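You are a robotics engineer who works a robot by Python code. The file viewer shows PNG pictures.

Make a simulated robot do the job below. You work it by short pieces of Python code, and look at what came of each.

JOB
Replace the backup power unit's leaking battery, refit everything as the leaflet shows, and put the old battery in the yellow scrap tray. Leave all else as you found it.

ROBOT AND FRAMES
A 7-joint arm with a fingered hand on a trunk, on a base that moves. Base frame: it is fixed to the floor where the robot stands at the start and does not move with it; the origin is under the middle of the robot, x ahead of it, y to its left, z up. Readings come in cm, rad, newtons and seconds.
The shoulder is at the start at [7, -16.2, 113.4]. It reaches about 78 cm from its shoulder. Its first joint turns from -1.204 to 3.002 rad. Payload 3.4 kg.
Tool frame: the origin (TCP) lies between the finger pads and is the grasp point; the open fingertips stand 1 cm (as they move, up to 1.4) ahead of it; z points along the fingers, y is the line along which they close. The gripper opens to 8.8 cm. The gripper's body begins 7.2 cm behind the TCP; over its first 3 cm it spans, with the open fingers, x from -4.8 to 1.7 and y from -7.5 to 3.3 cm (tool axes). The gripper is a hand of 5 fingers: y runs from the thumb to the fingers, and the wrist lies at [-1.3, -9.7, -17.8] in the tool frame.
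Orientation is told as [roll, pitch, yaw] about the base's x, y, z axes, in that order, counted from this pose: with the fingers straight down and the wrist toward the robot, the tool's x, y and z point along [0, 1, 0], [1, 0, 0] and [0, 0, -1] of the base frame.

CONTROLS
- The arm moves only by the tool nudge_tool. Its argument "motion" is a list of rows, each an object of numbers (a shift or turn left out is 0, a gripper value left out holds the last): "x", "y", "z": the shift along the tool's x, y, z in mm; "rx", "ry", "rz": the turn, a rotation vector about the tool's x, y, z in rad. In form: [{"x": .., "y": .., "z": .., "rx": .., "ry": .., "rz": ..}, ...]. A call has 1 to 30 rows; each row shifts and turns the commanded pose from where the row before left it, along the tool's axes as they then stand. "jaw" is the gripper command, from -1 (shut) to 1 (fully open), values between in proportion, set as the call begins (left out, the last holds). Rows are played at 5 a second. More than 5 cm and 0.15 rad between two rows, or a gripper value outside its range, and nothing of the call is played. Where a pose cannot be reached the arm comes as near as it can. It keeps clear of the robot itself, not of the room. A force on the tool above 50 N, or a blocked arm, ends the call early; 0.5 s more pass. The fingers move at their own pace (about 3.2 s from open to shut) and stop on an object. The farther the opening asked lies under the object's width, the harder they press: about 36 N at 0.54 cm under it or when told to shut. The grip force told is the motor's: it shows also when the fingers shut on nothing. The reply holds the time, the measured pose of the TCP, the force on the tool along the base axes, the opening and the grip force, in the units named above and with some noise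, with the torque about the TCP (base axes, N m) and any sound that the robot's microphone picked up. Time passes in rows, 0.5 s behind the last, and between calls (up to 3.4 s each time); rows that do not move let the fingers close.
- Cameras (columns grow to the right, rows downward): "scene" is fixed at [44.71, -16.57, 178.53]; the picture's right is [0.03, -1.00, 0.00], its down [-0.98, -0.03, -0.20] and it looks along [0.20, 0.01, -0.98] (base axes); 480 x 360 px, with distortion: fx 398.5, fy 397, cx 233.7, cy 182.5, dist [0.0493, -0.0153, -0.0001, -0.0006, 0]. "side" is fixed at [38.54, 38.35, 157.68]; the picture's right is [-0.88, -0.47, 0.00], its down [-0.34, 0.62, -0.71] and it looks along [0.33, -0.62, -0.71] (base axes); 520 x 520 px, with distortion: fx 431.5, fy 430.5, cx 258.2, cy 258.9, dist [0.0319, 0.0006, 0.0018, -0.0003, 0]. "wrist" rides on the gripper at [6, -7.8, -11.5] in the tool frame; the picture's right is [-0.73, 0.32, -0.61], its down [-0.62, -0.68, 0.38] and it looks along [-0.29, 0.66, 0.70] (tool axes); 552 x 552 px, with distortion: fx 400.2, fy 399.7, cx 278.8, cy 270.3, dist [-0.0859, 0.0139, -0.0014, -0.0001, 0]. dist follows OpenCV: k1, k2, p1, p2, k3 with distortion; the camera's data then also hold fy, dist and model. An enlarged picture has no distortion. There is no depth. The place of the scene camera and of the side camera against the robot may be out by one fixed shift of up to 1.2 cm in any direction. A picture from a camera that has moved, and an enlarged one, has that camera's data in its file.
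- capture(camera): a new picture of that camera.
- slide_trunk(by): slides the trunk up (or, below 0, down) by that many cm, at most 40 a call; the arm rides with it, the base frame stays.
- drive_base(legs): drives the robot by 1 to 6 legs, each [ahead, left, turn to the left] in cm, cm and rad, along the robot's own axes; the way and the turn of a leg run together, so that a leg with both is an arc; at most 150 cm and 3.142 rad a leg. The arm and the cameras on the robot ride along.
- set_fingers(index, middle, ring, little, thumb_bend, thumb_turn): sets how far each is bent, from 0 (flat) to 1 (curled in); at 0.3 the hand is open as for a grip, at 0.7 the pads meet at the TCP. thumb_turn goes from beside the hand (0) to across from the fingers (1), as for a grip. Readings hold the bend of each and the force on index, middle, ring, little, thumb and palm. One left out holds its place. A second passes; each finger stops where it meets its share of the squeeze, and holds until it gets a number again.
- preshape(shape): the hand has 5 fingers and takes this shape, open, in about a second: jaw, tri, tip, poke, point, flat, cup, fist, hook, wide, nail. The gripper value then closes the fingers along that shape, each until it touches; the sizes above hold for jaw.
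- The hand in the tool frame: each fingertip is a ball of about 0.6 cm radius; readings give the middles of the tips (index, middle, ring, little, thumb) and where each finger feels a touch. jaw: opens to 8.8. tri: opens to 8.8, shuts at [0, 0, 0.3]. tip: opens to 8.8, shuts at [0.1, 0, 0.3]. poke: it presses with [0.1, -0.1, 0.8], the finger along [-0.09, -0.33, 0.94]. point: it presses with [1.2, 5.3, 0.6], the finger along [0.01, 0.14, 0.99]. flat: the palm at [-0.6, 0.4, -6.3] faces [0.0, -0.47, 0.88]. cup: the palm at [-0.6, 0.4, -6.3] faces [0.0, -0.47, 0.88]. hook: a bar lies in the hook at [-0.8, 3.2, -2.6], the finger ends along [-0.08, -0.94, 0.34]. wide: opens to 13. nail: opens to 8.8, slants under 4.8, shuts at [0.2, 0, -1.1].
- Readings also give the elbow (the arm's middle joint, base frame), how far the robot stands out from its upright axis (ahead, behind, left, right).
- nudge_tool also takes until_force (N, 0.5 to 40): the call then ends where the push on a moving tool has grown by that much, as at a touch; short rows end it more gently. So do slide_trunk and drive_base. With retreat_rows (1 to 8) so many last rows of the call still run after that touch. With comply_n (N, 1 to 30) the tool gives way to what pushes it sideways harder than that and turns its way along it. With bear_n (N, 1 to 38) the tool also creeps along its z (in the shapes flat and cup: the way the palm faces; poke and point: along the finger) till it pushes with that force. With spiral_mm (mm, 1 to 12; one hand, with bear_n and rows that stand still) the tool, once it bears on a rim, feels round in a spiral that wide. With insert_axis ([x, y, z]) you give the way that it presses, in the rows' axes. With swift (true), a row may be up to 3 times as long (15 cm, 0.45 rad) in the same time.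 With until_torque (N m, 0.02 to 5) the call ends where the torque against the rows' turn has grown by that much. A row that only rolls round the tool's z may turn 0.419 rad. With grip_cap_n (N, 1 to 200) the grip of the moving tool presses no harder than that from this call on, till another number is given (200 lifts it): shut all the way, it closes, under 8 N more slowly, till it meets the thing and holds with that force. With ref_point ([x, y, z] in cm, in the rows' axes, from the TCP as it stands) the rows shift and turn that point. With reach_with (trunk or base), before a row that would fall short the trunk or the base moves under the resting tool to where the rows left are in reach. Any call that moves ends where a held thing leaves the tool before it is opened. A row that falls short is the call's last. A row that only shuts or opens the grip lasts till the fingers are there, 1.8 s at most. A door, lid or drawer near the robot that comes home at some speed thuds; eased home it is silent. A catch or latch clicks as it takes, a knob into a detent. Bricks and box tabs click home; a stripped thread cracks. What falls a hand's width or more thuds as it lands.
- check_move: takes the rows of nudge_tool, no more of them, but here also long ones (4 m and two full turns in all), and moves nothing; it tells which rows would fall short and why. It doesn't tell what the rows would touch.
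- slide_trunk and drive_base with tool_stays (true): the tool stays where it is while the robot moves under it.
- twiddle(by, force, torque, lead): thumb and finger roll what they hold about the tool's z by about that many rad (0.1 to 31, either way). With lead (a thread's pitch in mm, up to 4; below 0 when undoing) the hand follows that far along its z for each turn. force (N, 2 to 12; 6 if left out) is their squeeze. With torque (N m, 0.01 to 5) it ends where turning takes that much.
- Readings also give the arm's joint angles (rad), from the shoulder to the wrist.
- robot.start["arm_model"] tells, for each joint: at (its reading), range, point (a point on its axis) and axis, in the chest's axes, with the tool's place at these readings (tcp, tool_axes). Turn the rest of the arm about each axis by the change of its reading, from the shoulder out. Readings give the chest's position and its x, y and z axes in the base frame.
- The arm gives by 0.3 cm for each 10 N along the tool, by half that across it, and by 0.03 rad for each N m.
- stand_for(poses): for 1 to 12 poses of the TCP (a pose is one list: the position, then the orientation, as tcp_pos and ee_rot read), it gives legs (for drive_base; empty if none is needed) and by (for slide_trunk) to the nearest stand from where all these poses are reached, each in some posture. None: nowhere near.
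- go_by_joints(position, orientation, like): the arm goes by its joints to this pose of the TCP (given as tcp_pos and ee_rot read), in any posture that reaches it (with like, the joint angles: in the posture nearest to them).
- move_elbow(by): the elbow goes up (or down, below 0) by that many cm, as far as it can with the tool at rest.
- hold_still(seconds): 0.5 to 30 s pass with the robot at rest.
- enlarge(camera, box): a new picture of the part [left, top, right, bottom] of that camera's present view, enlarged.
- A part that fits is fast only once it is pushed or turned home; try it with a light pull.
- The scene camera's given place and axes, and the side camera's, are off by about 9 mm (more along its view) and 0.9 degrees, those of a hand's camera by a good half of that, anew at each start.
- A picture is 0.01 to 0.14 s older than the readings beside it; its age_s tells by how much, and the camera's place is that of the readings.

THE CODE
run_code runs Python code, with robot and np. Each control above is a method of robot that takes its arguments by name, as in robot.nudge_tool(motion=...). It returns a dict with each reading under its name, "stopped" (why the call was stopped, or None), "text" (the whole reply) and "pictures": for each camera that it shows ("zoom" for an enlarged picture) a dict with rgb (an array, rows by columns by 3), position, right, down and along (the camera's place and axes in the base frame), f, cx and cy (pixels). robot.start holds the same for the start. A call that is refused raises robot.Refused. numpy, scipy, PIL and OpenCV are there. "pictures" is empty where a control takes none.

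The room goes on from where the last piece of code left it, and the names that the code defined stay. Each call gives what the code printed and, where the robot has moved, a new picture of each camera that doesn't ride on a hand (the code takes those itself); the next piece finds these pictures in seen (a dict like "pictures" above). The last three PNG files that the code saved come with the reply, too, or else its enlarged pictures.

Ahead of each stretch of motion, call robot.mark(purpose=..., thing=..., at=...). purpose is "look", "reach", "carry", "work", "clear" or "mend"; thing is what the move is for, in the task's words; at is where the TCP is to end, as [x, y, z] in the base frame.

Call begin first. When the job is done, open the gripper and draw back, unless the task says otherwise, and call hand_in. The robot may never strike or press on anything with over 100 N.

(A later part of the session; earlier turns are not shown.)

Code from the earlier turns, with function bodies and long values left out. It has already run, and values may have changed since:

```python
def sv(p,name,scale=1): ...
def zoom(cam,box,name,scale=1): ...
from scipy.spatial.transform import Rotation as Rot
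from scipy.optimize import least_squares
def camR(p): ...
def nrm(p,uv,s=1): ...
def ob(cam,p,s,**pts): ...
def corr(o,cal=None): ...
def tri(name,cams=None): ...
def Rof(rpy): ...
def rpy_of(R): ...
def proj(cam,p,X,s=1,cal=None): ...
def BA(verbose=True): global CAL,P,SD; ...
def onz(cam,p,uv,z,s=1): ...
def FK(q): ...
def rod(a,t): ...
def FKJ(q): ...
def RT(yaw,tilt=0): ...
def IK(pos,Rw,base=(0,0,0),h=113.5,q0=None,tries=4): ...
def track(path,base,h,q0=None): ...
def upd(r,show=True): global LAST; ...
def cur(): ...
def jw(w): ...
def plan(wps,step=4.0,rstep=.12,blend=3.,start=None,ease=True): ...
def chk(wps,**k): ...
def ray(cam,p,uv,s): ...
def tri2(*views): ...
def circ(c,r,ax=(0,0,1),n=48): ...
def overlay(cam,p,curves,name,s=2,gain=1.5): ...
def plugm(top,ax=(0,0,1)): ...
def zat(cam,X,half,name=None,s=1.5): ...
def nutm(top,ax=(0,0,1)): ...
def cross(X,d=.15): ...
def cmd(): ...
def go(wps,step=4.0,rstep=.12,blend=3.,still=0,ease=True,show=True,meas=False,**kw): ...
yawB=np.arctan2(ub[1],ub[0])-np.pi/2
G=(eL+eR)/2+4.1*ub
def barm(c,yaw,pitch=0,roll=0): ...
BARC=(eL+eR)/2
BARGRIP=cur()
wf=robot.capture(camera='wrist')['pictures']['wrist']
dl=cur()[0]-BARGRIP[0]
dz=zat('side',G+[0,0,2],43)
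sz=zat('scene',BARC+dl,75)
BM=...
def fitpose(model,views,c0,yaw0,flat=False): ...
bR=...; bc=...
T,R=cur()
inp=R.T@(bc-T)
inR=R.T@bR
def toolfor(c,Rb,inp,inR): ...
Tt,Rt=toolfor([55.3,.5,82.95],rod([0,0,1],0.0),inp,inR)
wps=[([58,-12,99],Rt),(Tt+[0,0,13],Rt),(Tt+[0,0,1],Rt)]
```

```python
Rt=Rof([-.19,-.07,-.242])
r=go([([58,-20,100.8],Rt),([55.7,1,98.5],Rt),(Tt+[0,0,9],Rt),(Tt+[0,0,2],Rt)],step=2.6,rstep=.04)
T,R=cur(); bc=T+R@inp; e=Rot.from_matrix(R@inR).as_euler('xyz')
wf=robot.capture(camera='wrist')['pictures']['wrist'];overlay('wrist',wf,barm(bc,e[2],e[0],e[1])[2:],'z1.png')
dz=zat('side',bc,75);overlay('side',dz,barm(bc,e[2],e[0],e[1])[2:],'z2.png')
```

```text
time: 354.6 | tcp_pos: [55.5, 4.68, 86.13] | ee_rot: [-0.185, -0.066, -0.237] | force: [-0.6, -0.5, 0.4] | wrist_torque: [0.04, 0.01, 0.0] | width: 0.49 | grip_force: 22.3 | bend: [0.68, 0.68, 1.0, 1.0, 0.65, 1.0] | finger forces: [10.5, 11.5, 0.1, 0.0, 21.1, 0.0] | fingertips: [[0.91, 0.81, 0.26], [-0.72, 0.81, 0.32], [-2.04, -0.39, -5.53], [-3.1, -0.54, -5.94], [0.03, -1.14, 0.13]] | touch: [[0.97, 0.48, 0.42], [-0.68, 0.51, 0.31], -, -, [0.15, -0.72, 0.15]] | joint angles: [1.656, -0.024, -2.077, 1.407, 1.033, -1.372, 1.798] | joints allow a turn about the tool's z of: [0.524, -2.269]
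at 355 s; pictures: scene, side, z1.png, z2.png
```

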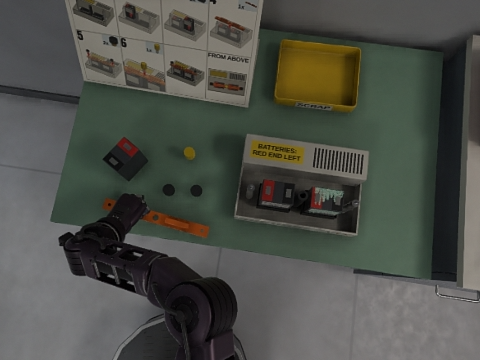

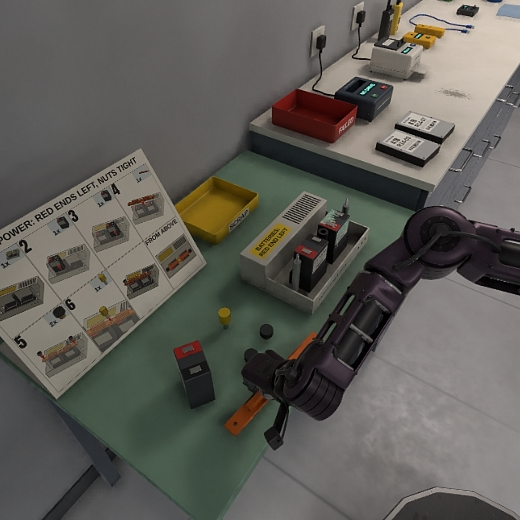

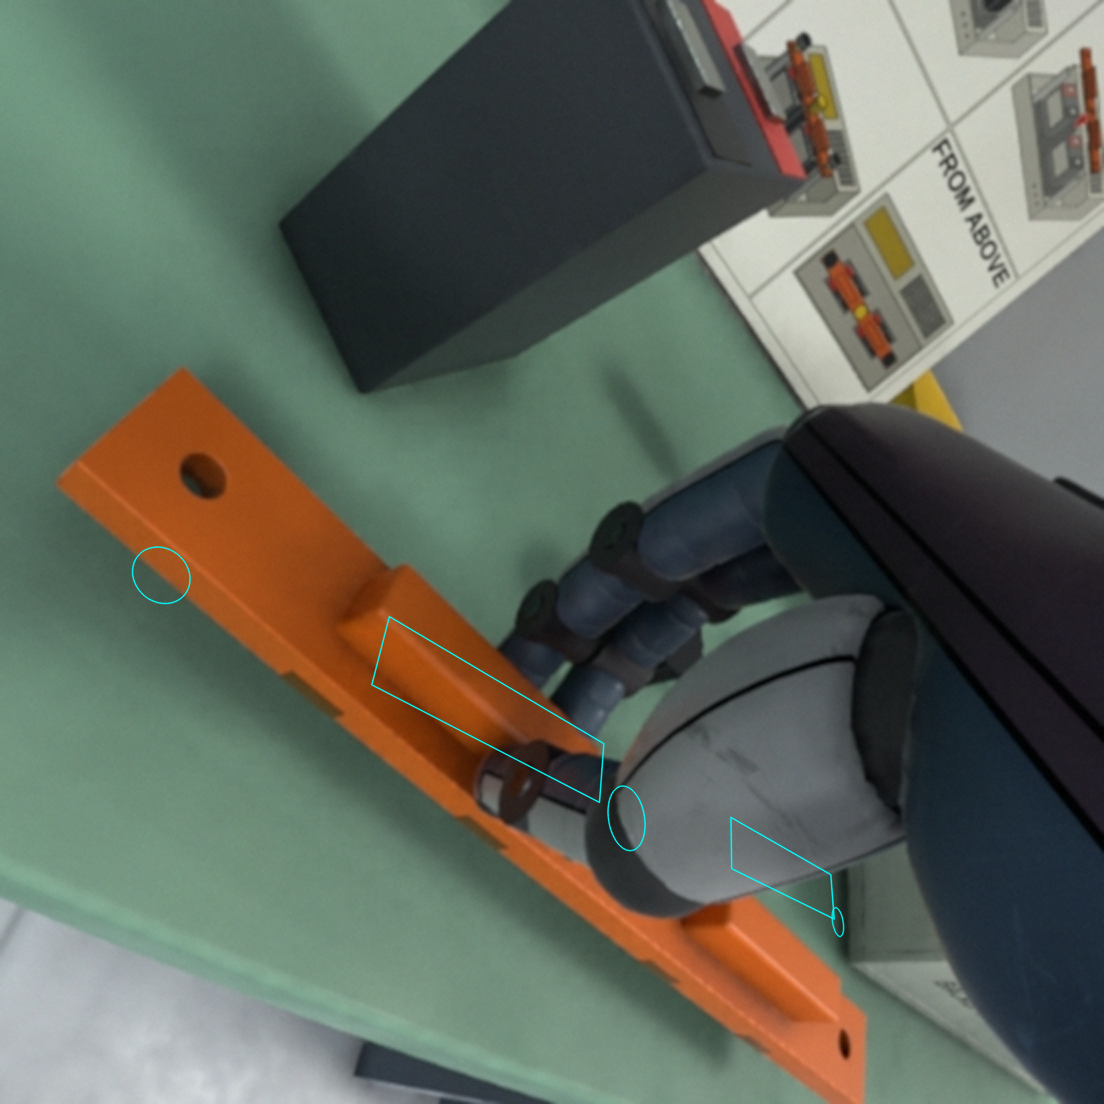

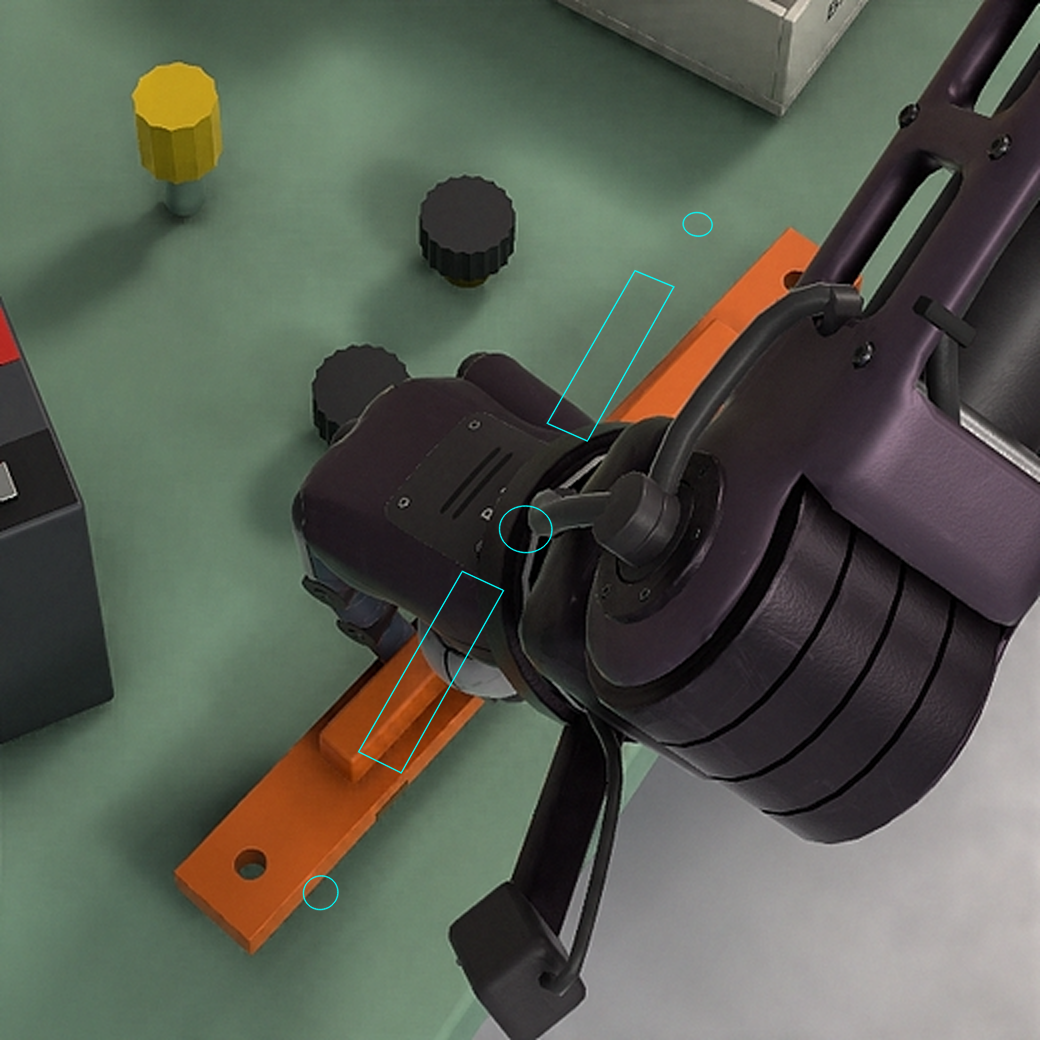

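```python
sz=zat('scene',bc,70,'z1.png',2.5)
bc,bR=fitpose(BM,[('wrist',wf,2,dict(BL=(184,368),FL=(80,461),hL=(203,476),hR=(845,1044),FLb=(57,483),BR=(866,1021))),('side',dz,2,dict(BL=(175,873),FL=(250,938),hL=(250,864),BR=(791,228)))],bc,-.2)
sU=zoom('scene',[295,170,375,230],'z2.png',2);overlay('scene',sU,[],'z2.png',2,2)
dU=zat('side',[59.3,-36.8,90],43);overlay('side',dU,[],'z3.png',2,2)
```

```text
fit [54.507  0.908 85.096] [-0.015  0.061 -0.241] max res 0.107
z2.png (960, 716)
at 355 s; pictures: z1.png, z2.png, z3.png
```

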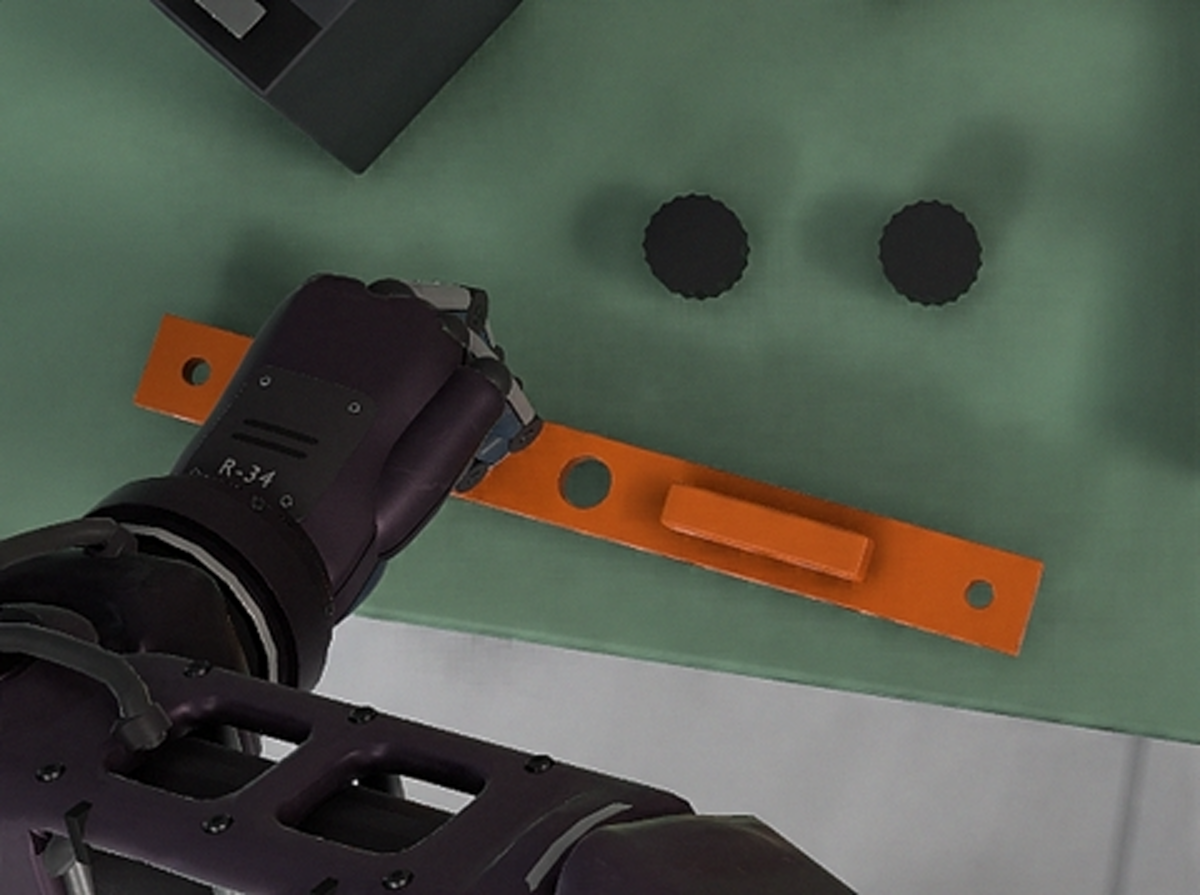

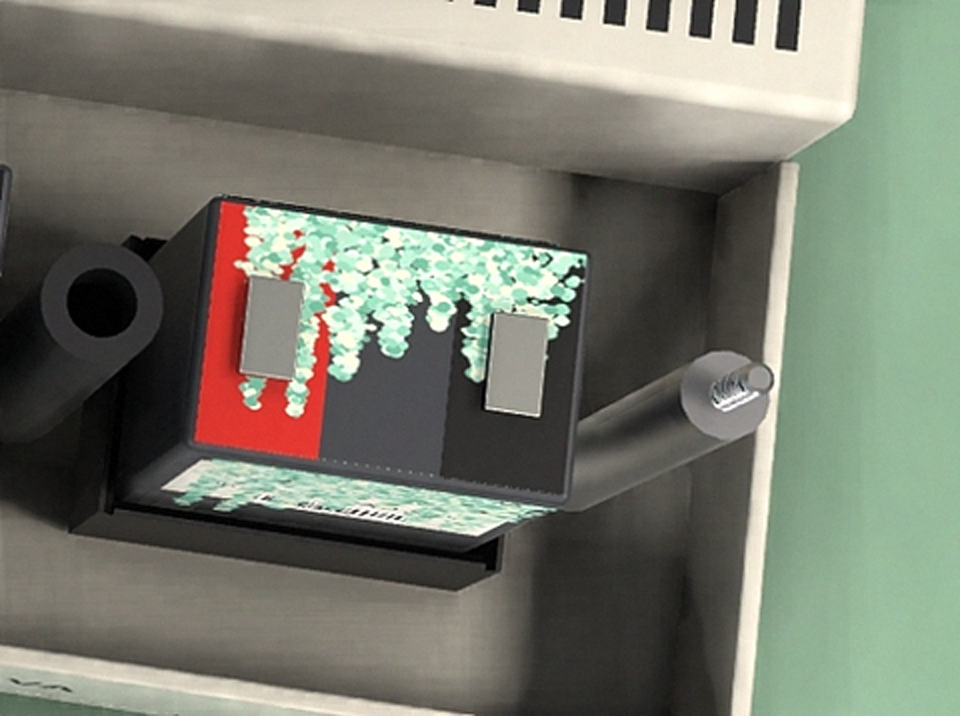

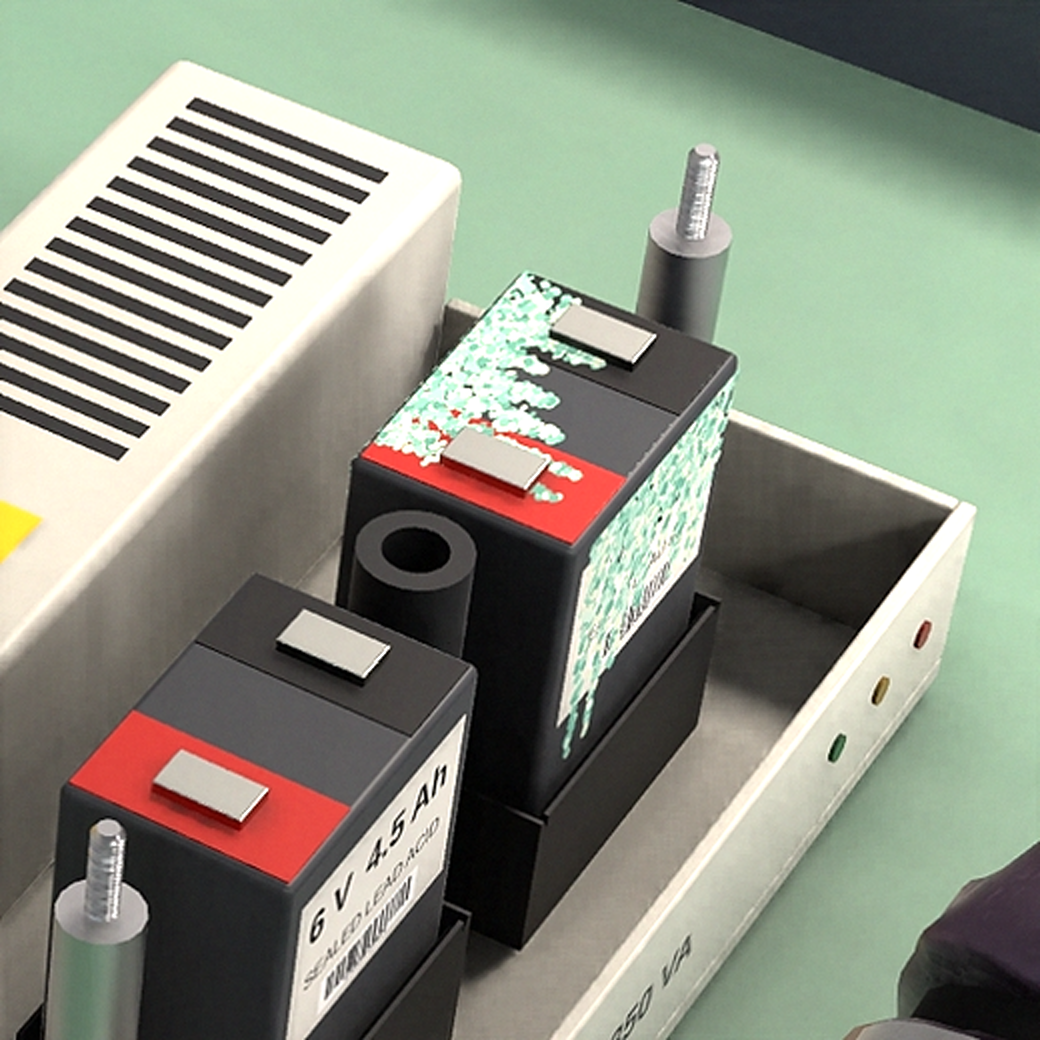

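```python
c=cmd(); Rt=Rof([-.18,-.09,-.11])
r=go([(c[0]+[0,0,-1.5],Rt)],step=1,rstep=.05)
r=upd(robot.nudge_tool(motion=plan([(c[0]+[0,0,-2.7],Rt)],step=.12,start=cmd(),ease=False),until_force=3))
sz=zat('scene',bc,70,'z1.png',2.5)
wf=robot.capture(camera='wrist')['pictures']['wrist'];overlay('wrist',wf,[],'z2.png')
BT=dict(R1=(-2.2,3.35,0),R2=(-2.2,1.12,0),R4=(2.2,3.35,0),R3=(2.2,1.12,0),B1=(-2.2,-1.12,0),B2=(-2.2,-3.35,0),B3=(2.2,-3.35,0),B4=(2.2,-1.12,0))
oc,oR=fitpose(BT,[('scene',sU,2,dict(R1=(195,442),R2=(318,458),R4=(221,202),B1=(441,476),B2=(563,493),B3=(585,254))),('side',dU,2,dict(R1=(574,544),R2=(628,478),R4=(360,457),B1=(679,415),B2=(730,355),B3=(527,271)))],[59.3,-36.8,93],-.1,True)
print(tri2(('scene',sU,(102,303),2),('side',dU,(416,549),2)))
```

```text
time: 356.1 | tcp_pos: [55.41, 4.55, 84.54] | ee_rot: [-0.183, -0.091, -0.106] | force: [0.5, 0.2, -1.5] | wrist_torque: [0.03, 0.02, -0.02] | width: 0.49 | grip_force: 22.3 | bend: [0.68, 0.68, 1.0, 1.0, 0.65, 1.0] | finger forces: [10.5, 11.4, 0.0, 0.1, 21.3, 0.0] | fingertips: [[0.91, 0.81, 0.26], [-0.72, 0.81, 0.32], [-2.04, -0.39, -5.53], [-3.1, -0.54, -5.94], [0.03, -1.14, 0.13]] | touch: [[0.9, 0.51, 0.43], [-0.71, 0.45, 0.27], -, -, [0.05, -0.69, 0.31]] | joint angles: [1.67, -0.005, -2.152, 1.48, 0.956, -1.265, 1.808] | joints allow a turn about the tool's z of: [0.698, -1.047]
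time: 358.1 | tcp_pos: [55.33, 4.7, 84.11] | ee_rot: [-0.181, -0.088, -0.108] | force: [-0.1, -0.4, -1.3] | wrist_torque: [0.11, 0.02, -0.02] | width: 0.49 | grip_force: 22.8 | bend: [0.68, 0.68, 1.0, 1.0, 0.65, 1.0] | finger forces: [10.8, 11.4, 0.0, 0.0, 21.7, 0.0] | fingertips: [[0.91, 0.81, 0.26], [-0.72, 0.81, 0.32], [-2.04, -0.39, -5.53], [-3.1, -0.54, -5.94], [0.03, -1.14, 0.13]] | touch: [[0.85, 0.56, 0.38], [-0.71, 0.51, 0.28], -, -, [0.13, -0.69, 0.3]] | joint angles: [1.66, -0.007, -2.154, 1.477, 0.946, -1.264, 1.813] | joints allow a turn about the tool's z of: [0.698, -1.047] | stopped in row 7: the force on the tool changed by as much as was asked; the commanded pose now lies on the row's line, as far along as the tool got
fit [ 59.234 -36.991  92.947] [ 0.    -0.    -0.101] max res 0.063
(array([ 59.792, -31.763,  93.17 ]), array([0.001, 0.001]))
at 358 s; pictures: scene, side, z1.png, z2.png
```

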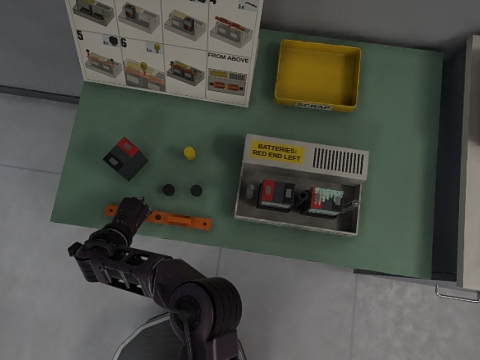

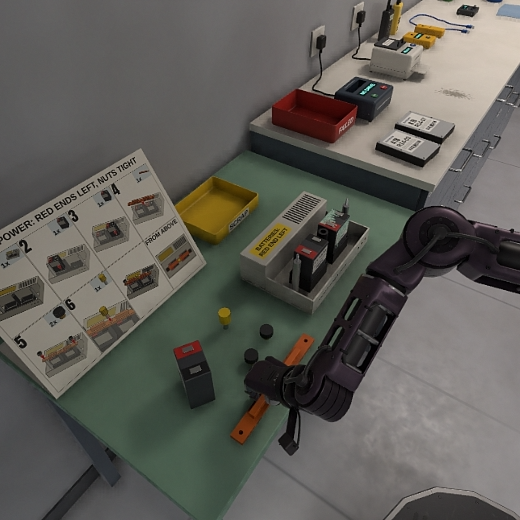

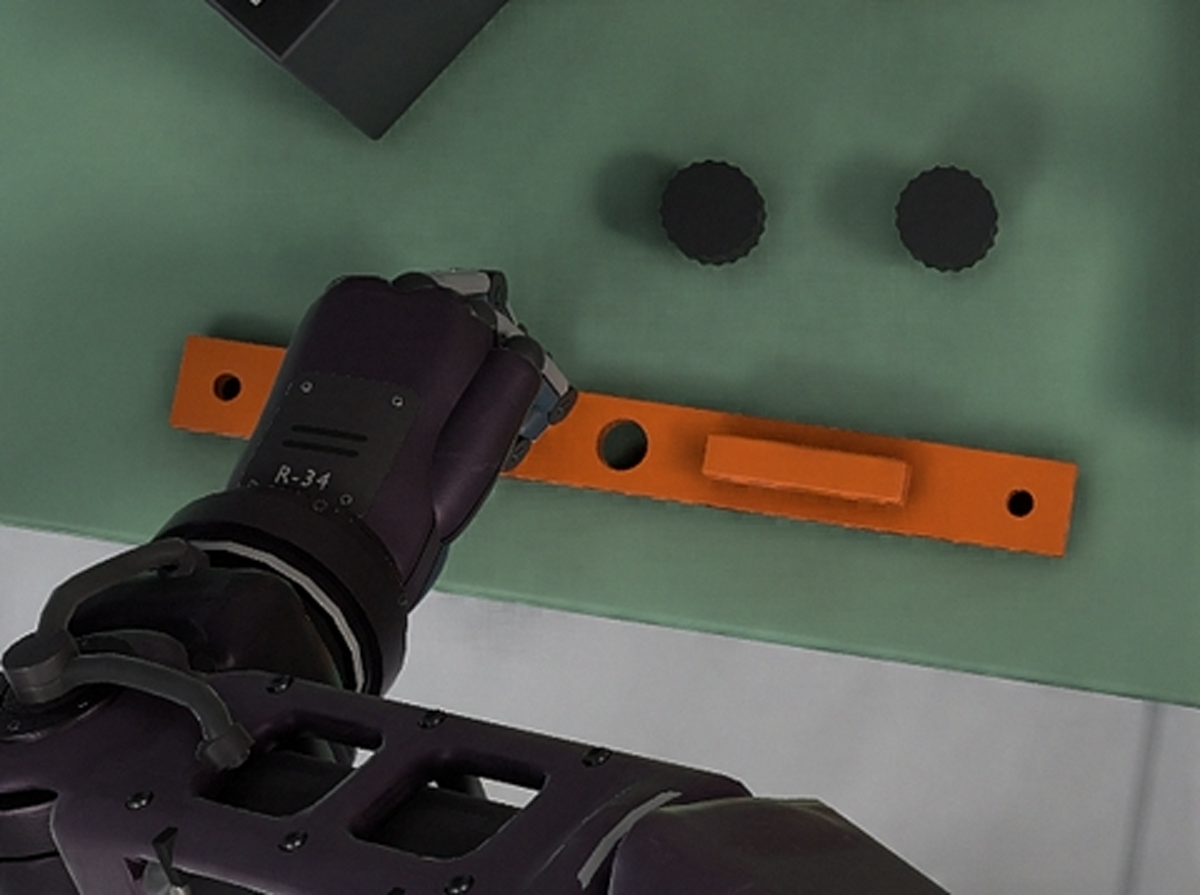

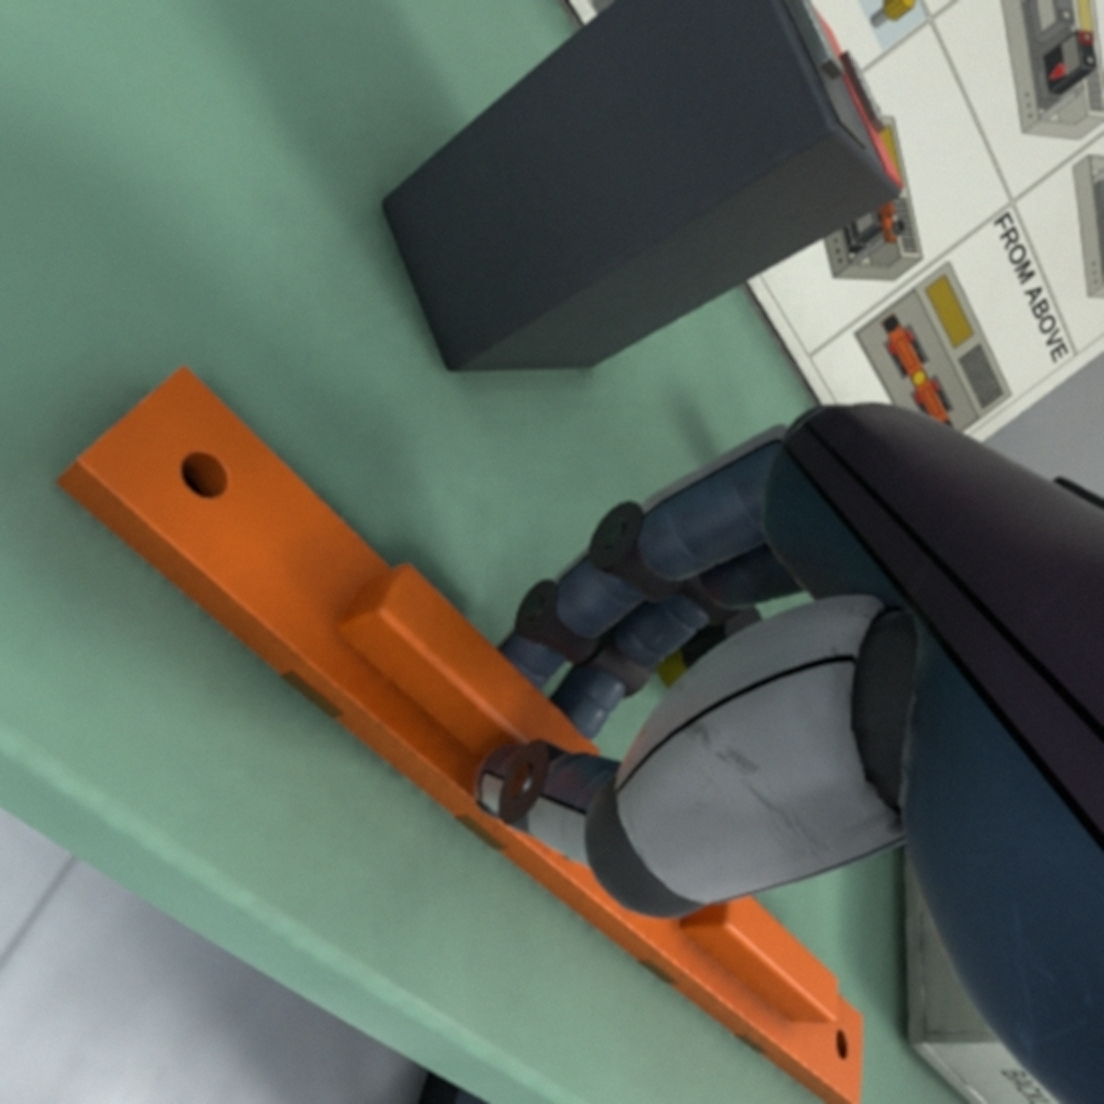

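```python
SOCK=np.array([59.80,-31.77,93.17])
robot.mark(purpose='clear',thing='hold-down bar',at=[55.5,4,90])
r=upd(robot.nudge_tool(motion=[{'x':0}],jaw=jw(3.0)))
RO=RT(-.101); GO=oc+oR@np.array([0,.6,-1.9])
robot.mark(purpose='reach',thing='leaking battery',at=list(map(float,GO)))
c=cmd()
r=go([(c[0]+[0,0,5],c[1]),([57.5,-8,100],RO),([GO[0],GO[1]+2,100.5],RO),([GO[0],GO[1],98],RO)],step=4,jaw=1)
upd(robot.preshape(shape='jaw'),False)
r=go([(GO,RO)],step=1.6,jaw=jw(6.2),still=1)
def batm(c,R):
    f=lambda x,y,z:np.array(c)+R@np.array([x,y,z]); cs=((1,1),(1,-1),(-1,-1),(-1,1),(1,1))
    return [[f(a*2.35,b*3.5,z) for a,b in cs] for z in (0,-10)]+[[f(a*2.35,b*3.5,0),f(a*2.35,b*3.5,-10)] for a,b in cs[:4]]
wf=zat('wrist',oc-[0,0,3],180);overlay('wrist',wf,batm(oc,oR),'z1.png')
dz=zat('side',oc,43);overlay('side',dz,batm(oc,oR),'z2.png')
```

```text
time: 359.6 | tcp_pos: [55.33, 4.69, 84.14] | ee_rot: [-0.183, -0.092, -0.106] | force: [0.3, -0.4, 1.0] | mean force: [0.1, 0.19, 0.17] | wrist_torque: [-0.01, -0.02, -0.01] | width: 3.04 | grip_force: 0.0 | bend: [0.56, 0.56, 0.96, 0.97, 0.56, 1.0] | finger forces: [0.1, 0.1, 0.0, 0.1, 0.0, 0.0] | fingertips: [[0.82, 2.1, 0.31], [-0.67, 2.08, 0.35], [-2.15, -0.64, -4.71], [-3.12, -0.54, -5.21], [0.04, -2.23, 0.17]] | joint angles: [1.66, -0.007, -2.154, 1.475, 0.948, -1.265, 1.813] | joints allow a turn about the tool's z of: [0.698, -1.047]
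time: 363.6 | tcp_pos: [59.33, -36.38, 98.1] | ee_rot: [0.0, -0.002, -0.099] | force: [0.3, 0.3, -0.2] | wrist_torque: [0.01, 0.01, 0.02] | width: 8.2 | grip_force: 0.1 | bend: [0.3, 0.3, 0.95, 0.96, 0.33, 0.97] | finger forces: [0.0, 0.1, 0.0, 0.0, 0.1, 0.0] | fingertips: [[0.75, 4.94, 0.18], [-0.68, 4.96, 0.36], [-2.05, -0.6, -4.58], [-2.93, -0.58, -5.16], [0.02, -4.98, 0.1]] | joint angles: [1.96, 1.047, -2.068, 1.421, 1.459, -0.867, 0.55] | joints allow a turn about the tool's z of: [1.396, -1.047]
time: 366.3 | tcp_pos: [59.32, -36.36, 91.24] | ee_rot: [0.0, -0.002, -0.101] | force: [-0.5, -0.3, 0.2] | wrist_torque: [0.0, -0.01, -0.01] | width: 6.07 | grip_force: 0.0 | bend: [0.42, 0.42, 0.42, 0.41, 0.43, 0.99] | finger forces: [0.0, 0.0, 0.0, 0.0, 0.1, 0.1] | fingertips: [[0.46, 3.73, 0.22], [-0.91, 3.6, 0.3], [-2.31, 3.7, -0.03], [-3.61, 3.94, -1.19], [0.04, -3.82, 0.17]] | joint angles: [1.819, 1.033, -2.114, 1.41, 1.367, -0.702, 0.641] | joints allow a turn about the tool's z of: [1.571, -1.047]
at 366 s; pictures: scene, side, z1.png, z2.png
```

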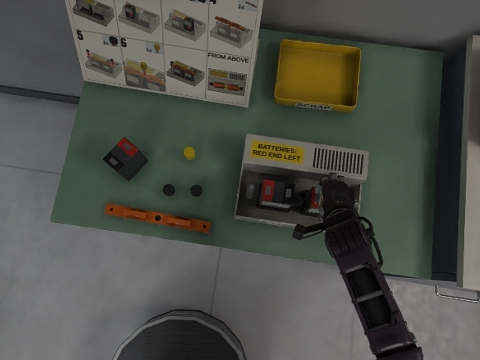

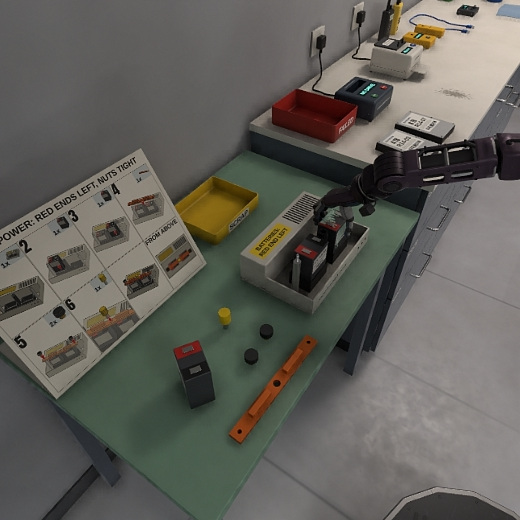

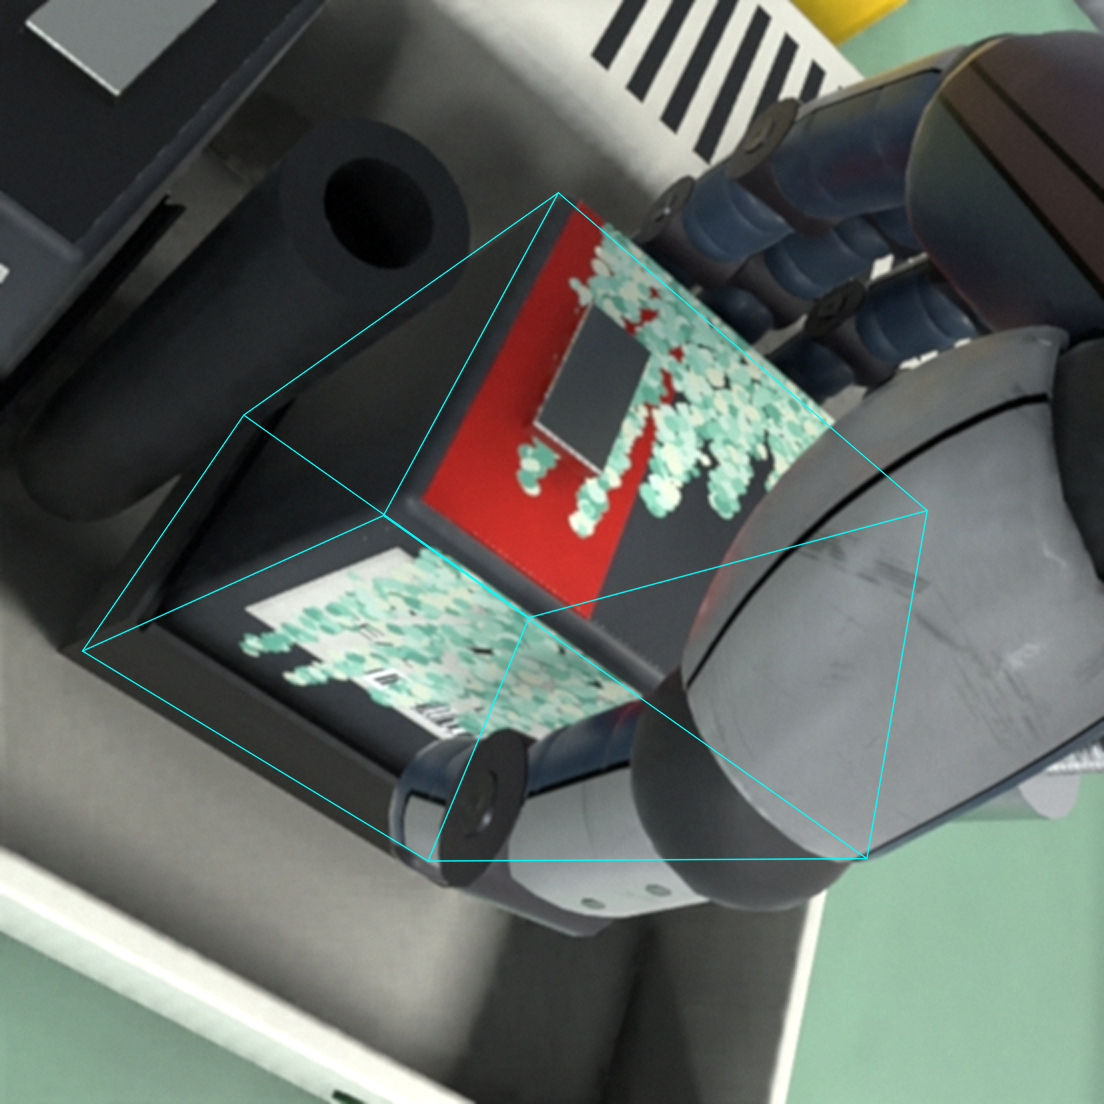

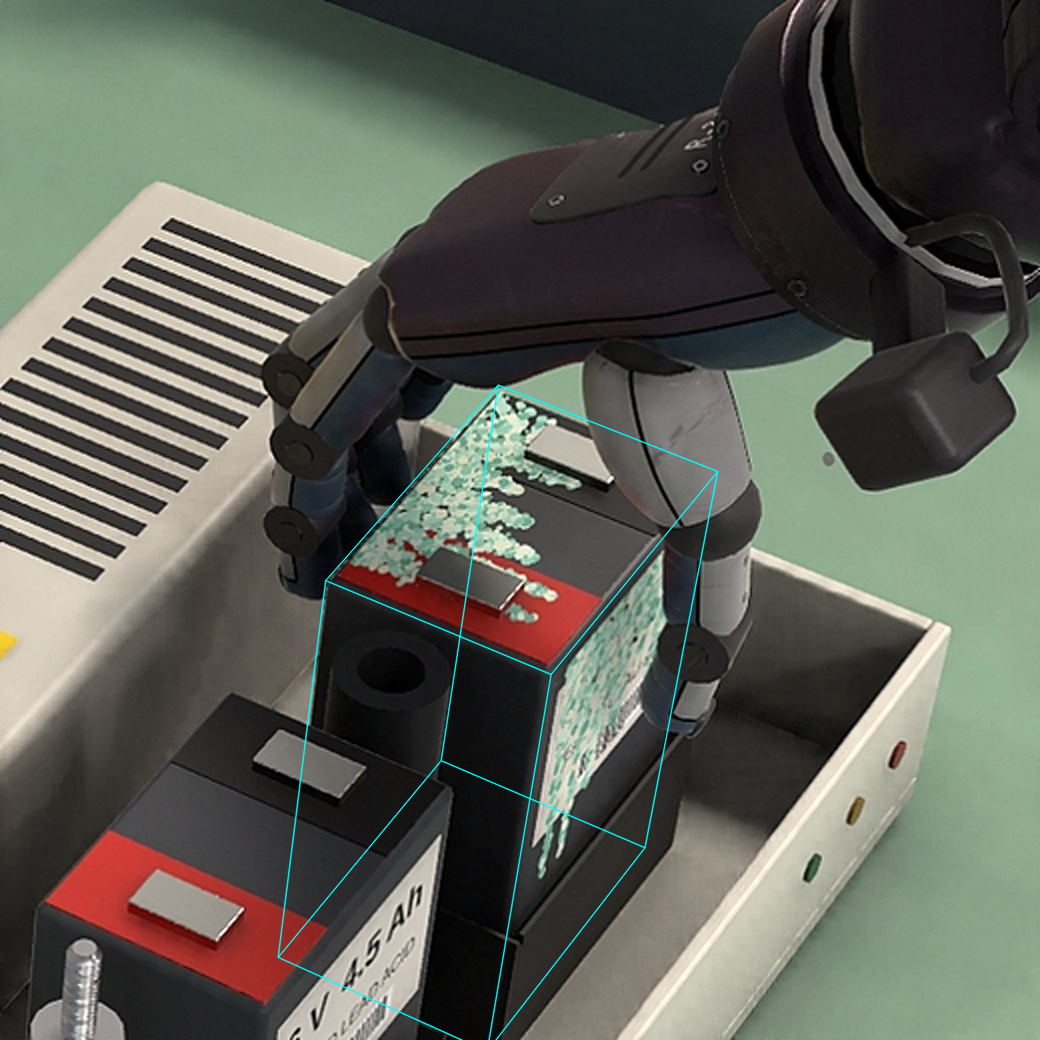

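```python
r=upd(robot.nudge_tool(motion=[{'x':0}],jaw=-1,grip_cap_n=28))
OG=cur()
if r['finger forces'][4]>12 and 3.5<r['width']<5:
    robot.mark(purpose='carry',thing='leaking battery',at=[90,-35.5,91])
    r=upd(robot.nudge_tool(motion=[{'z':-d} for d in (2,4,6,8,10,12,14,14,14,10,6,3)]+[{'x':0}]*2))
dl=cur()[0]-OG[0]
wf=zat('wrist',oc+dl-[0,0,3],180);overlay('wrist',wf,batm(oc+dl,oR),'z1.png')
dz=zat('side',oc+dl-[0,0,5],55);overlay('side',dz,batm(oc+dl,oR),'z2.png')
```

```text
time: 367.9 | tcp_pos: [59.33, -36.34, 91.27] | ee_rot: [0.001, 0.0, -0.095] | force: [0.0, -0.9, 1.0] | mean force: [0.7, -0.3, 0.19] | wrist_torque: [0.07, 0.14, 0.18] | width: 3.54 | grip_force: 28.1 | bend: [0.51, 0.51, 0.51, 0.54, 0.55, 1.0] | finger forces: [13.7, 7.5, 3.3, 2.6, 26.0, 0.0] | fingertips: [[0.43, 2.68, 0.23], [-1.03, 2.7, 0.24], [-2.32, 2.72, 0.04], [-3.64, 2.62, -0.96], [0.07, -2.65, 0.33]] | touch: [[0.52, 2.41, 0.3], [-0.87, 2.31, 0.36], [-2.29, 2.29, -0.03], [-3.67, 2.27, -1.0], [0.06, -2.26, 0.29]] | joint angles: [1.819, 1.033, -2.112, 1.408, 1.374, -0.702, 0.63] | joints allow a turn about the tool's z of: [1.571, -1.047]
time: 371.4 | tcp_pos: [59.27, -36.29, 101.39] | ee_rot: [0.001, 0.0, -0.1] | force: [0.5, 0.4, -7.1] | mean force: [-0.03, -0.06, -7.64] | wrist_torque: [0.02, 0.01, -0.01] | width: 3.37 | grip_force: 27.9 | bend: [0.51, 0.51, 0.52, 0.54, 0.55, 1.0] | finger forces: [13.8, 7.8, 3.5, 2.8, 27.8, 0.0] | fingertips: [[0.43, 2.68, 0.23], [-0.97, 2.71, 0.36], [-2.42, 2.61, 0.02], [-3.59, 2.47, -1.0], [0.16, -2.54, 0.28]] | touch: [[0.4, 2.41, 0.28], [-0.94, 2.31, 0.4], [-2.36, 2.33, 0.0], [-3.59, 2.19, -1.02], [0.11, -2.31, 0.3]] | joint angles: [2.025, 1.044, -2.056, 1.414, 1.499, -0.937, 0.517] | joints allow a turn about the tool's z of: [1.396, -1.047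]
at 371 s; pictures: scene, side, z1.png, z2.png
```

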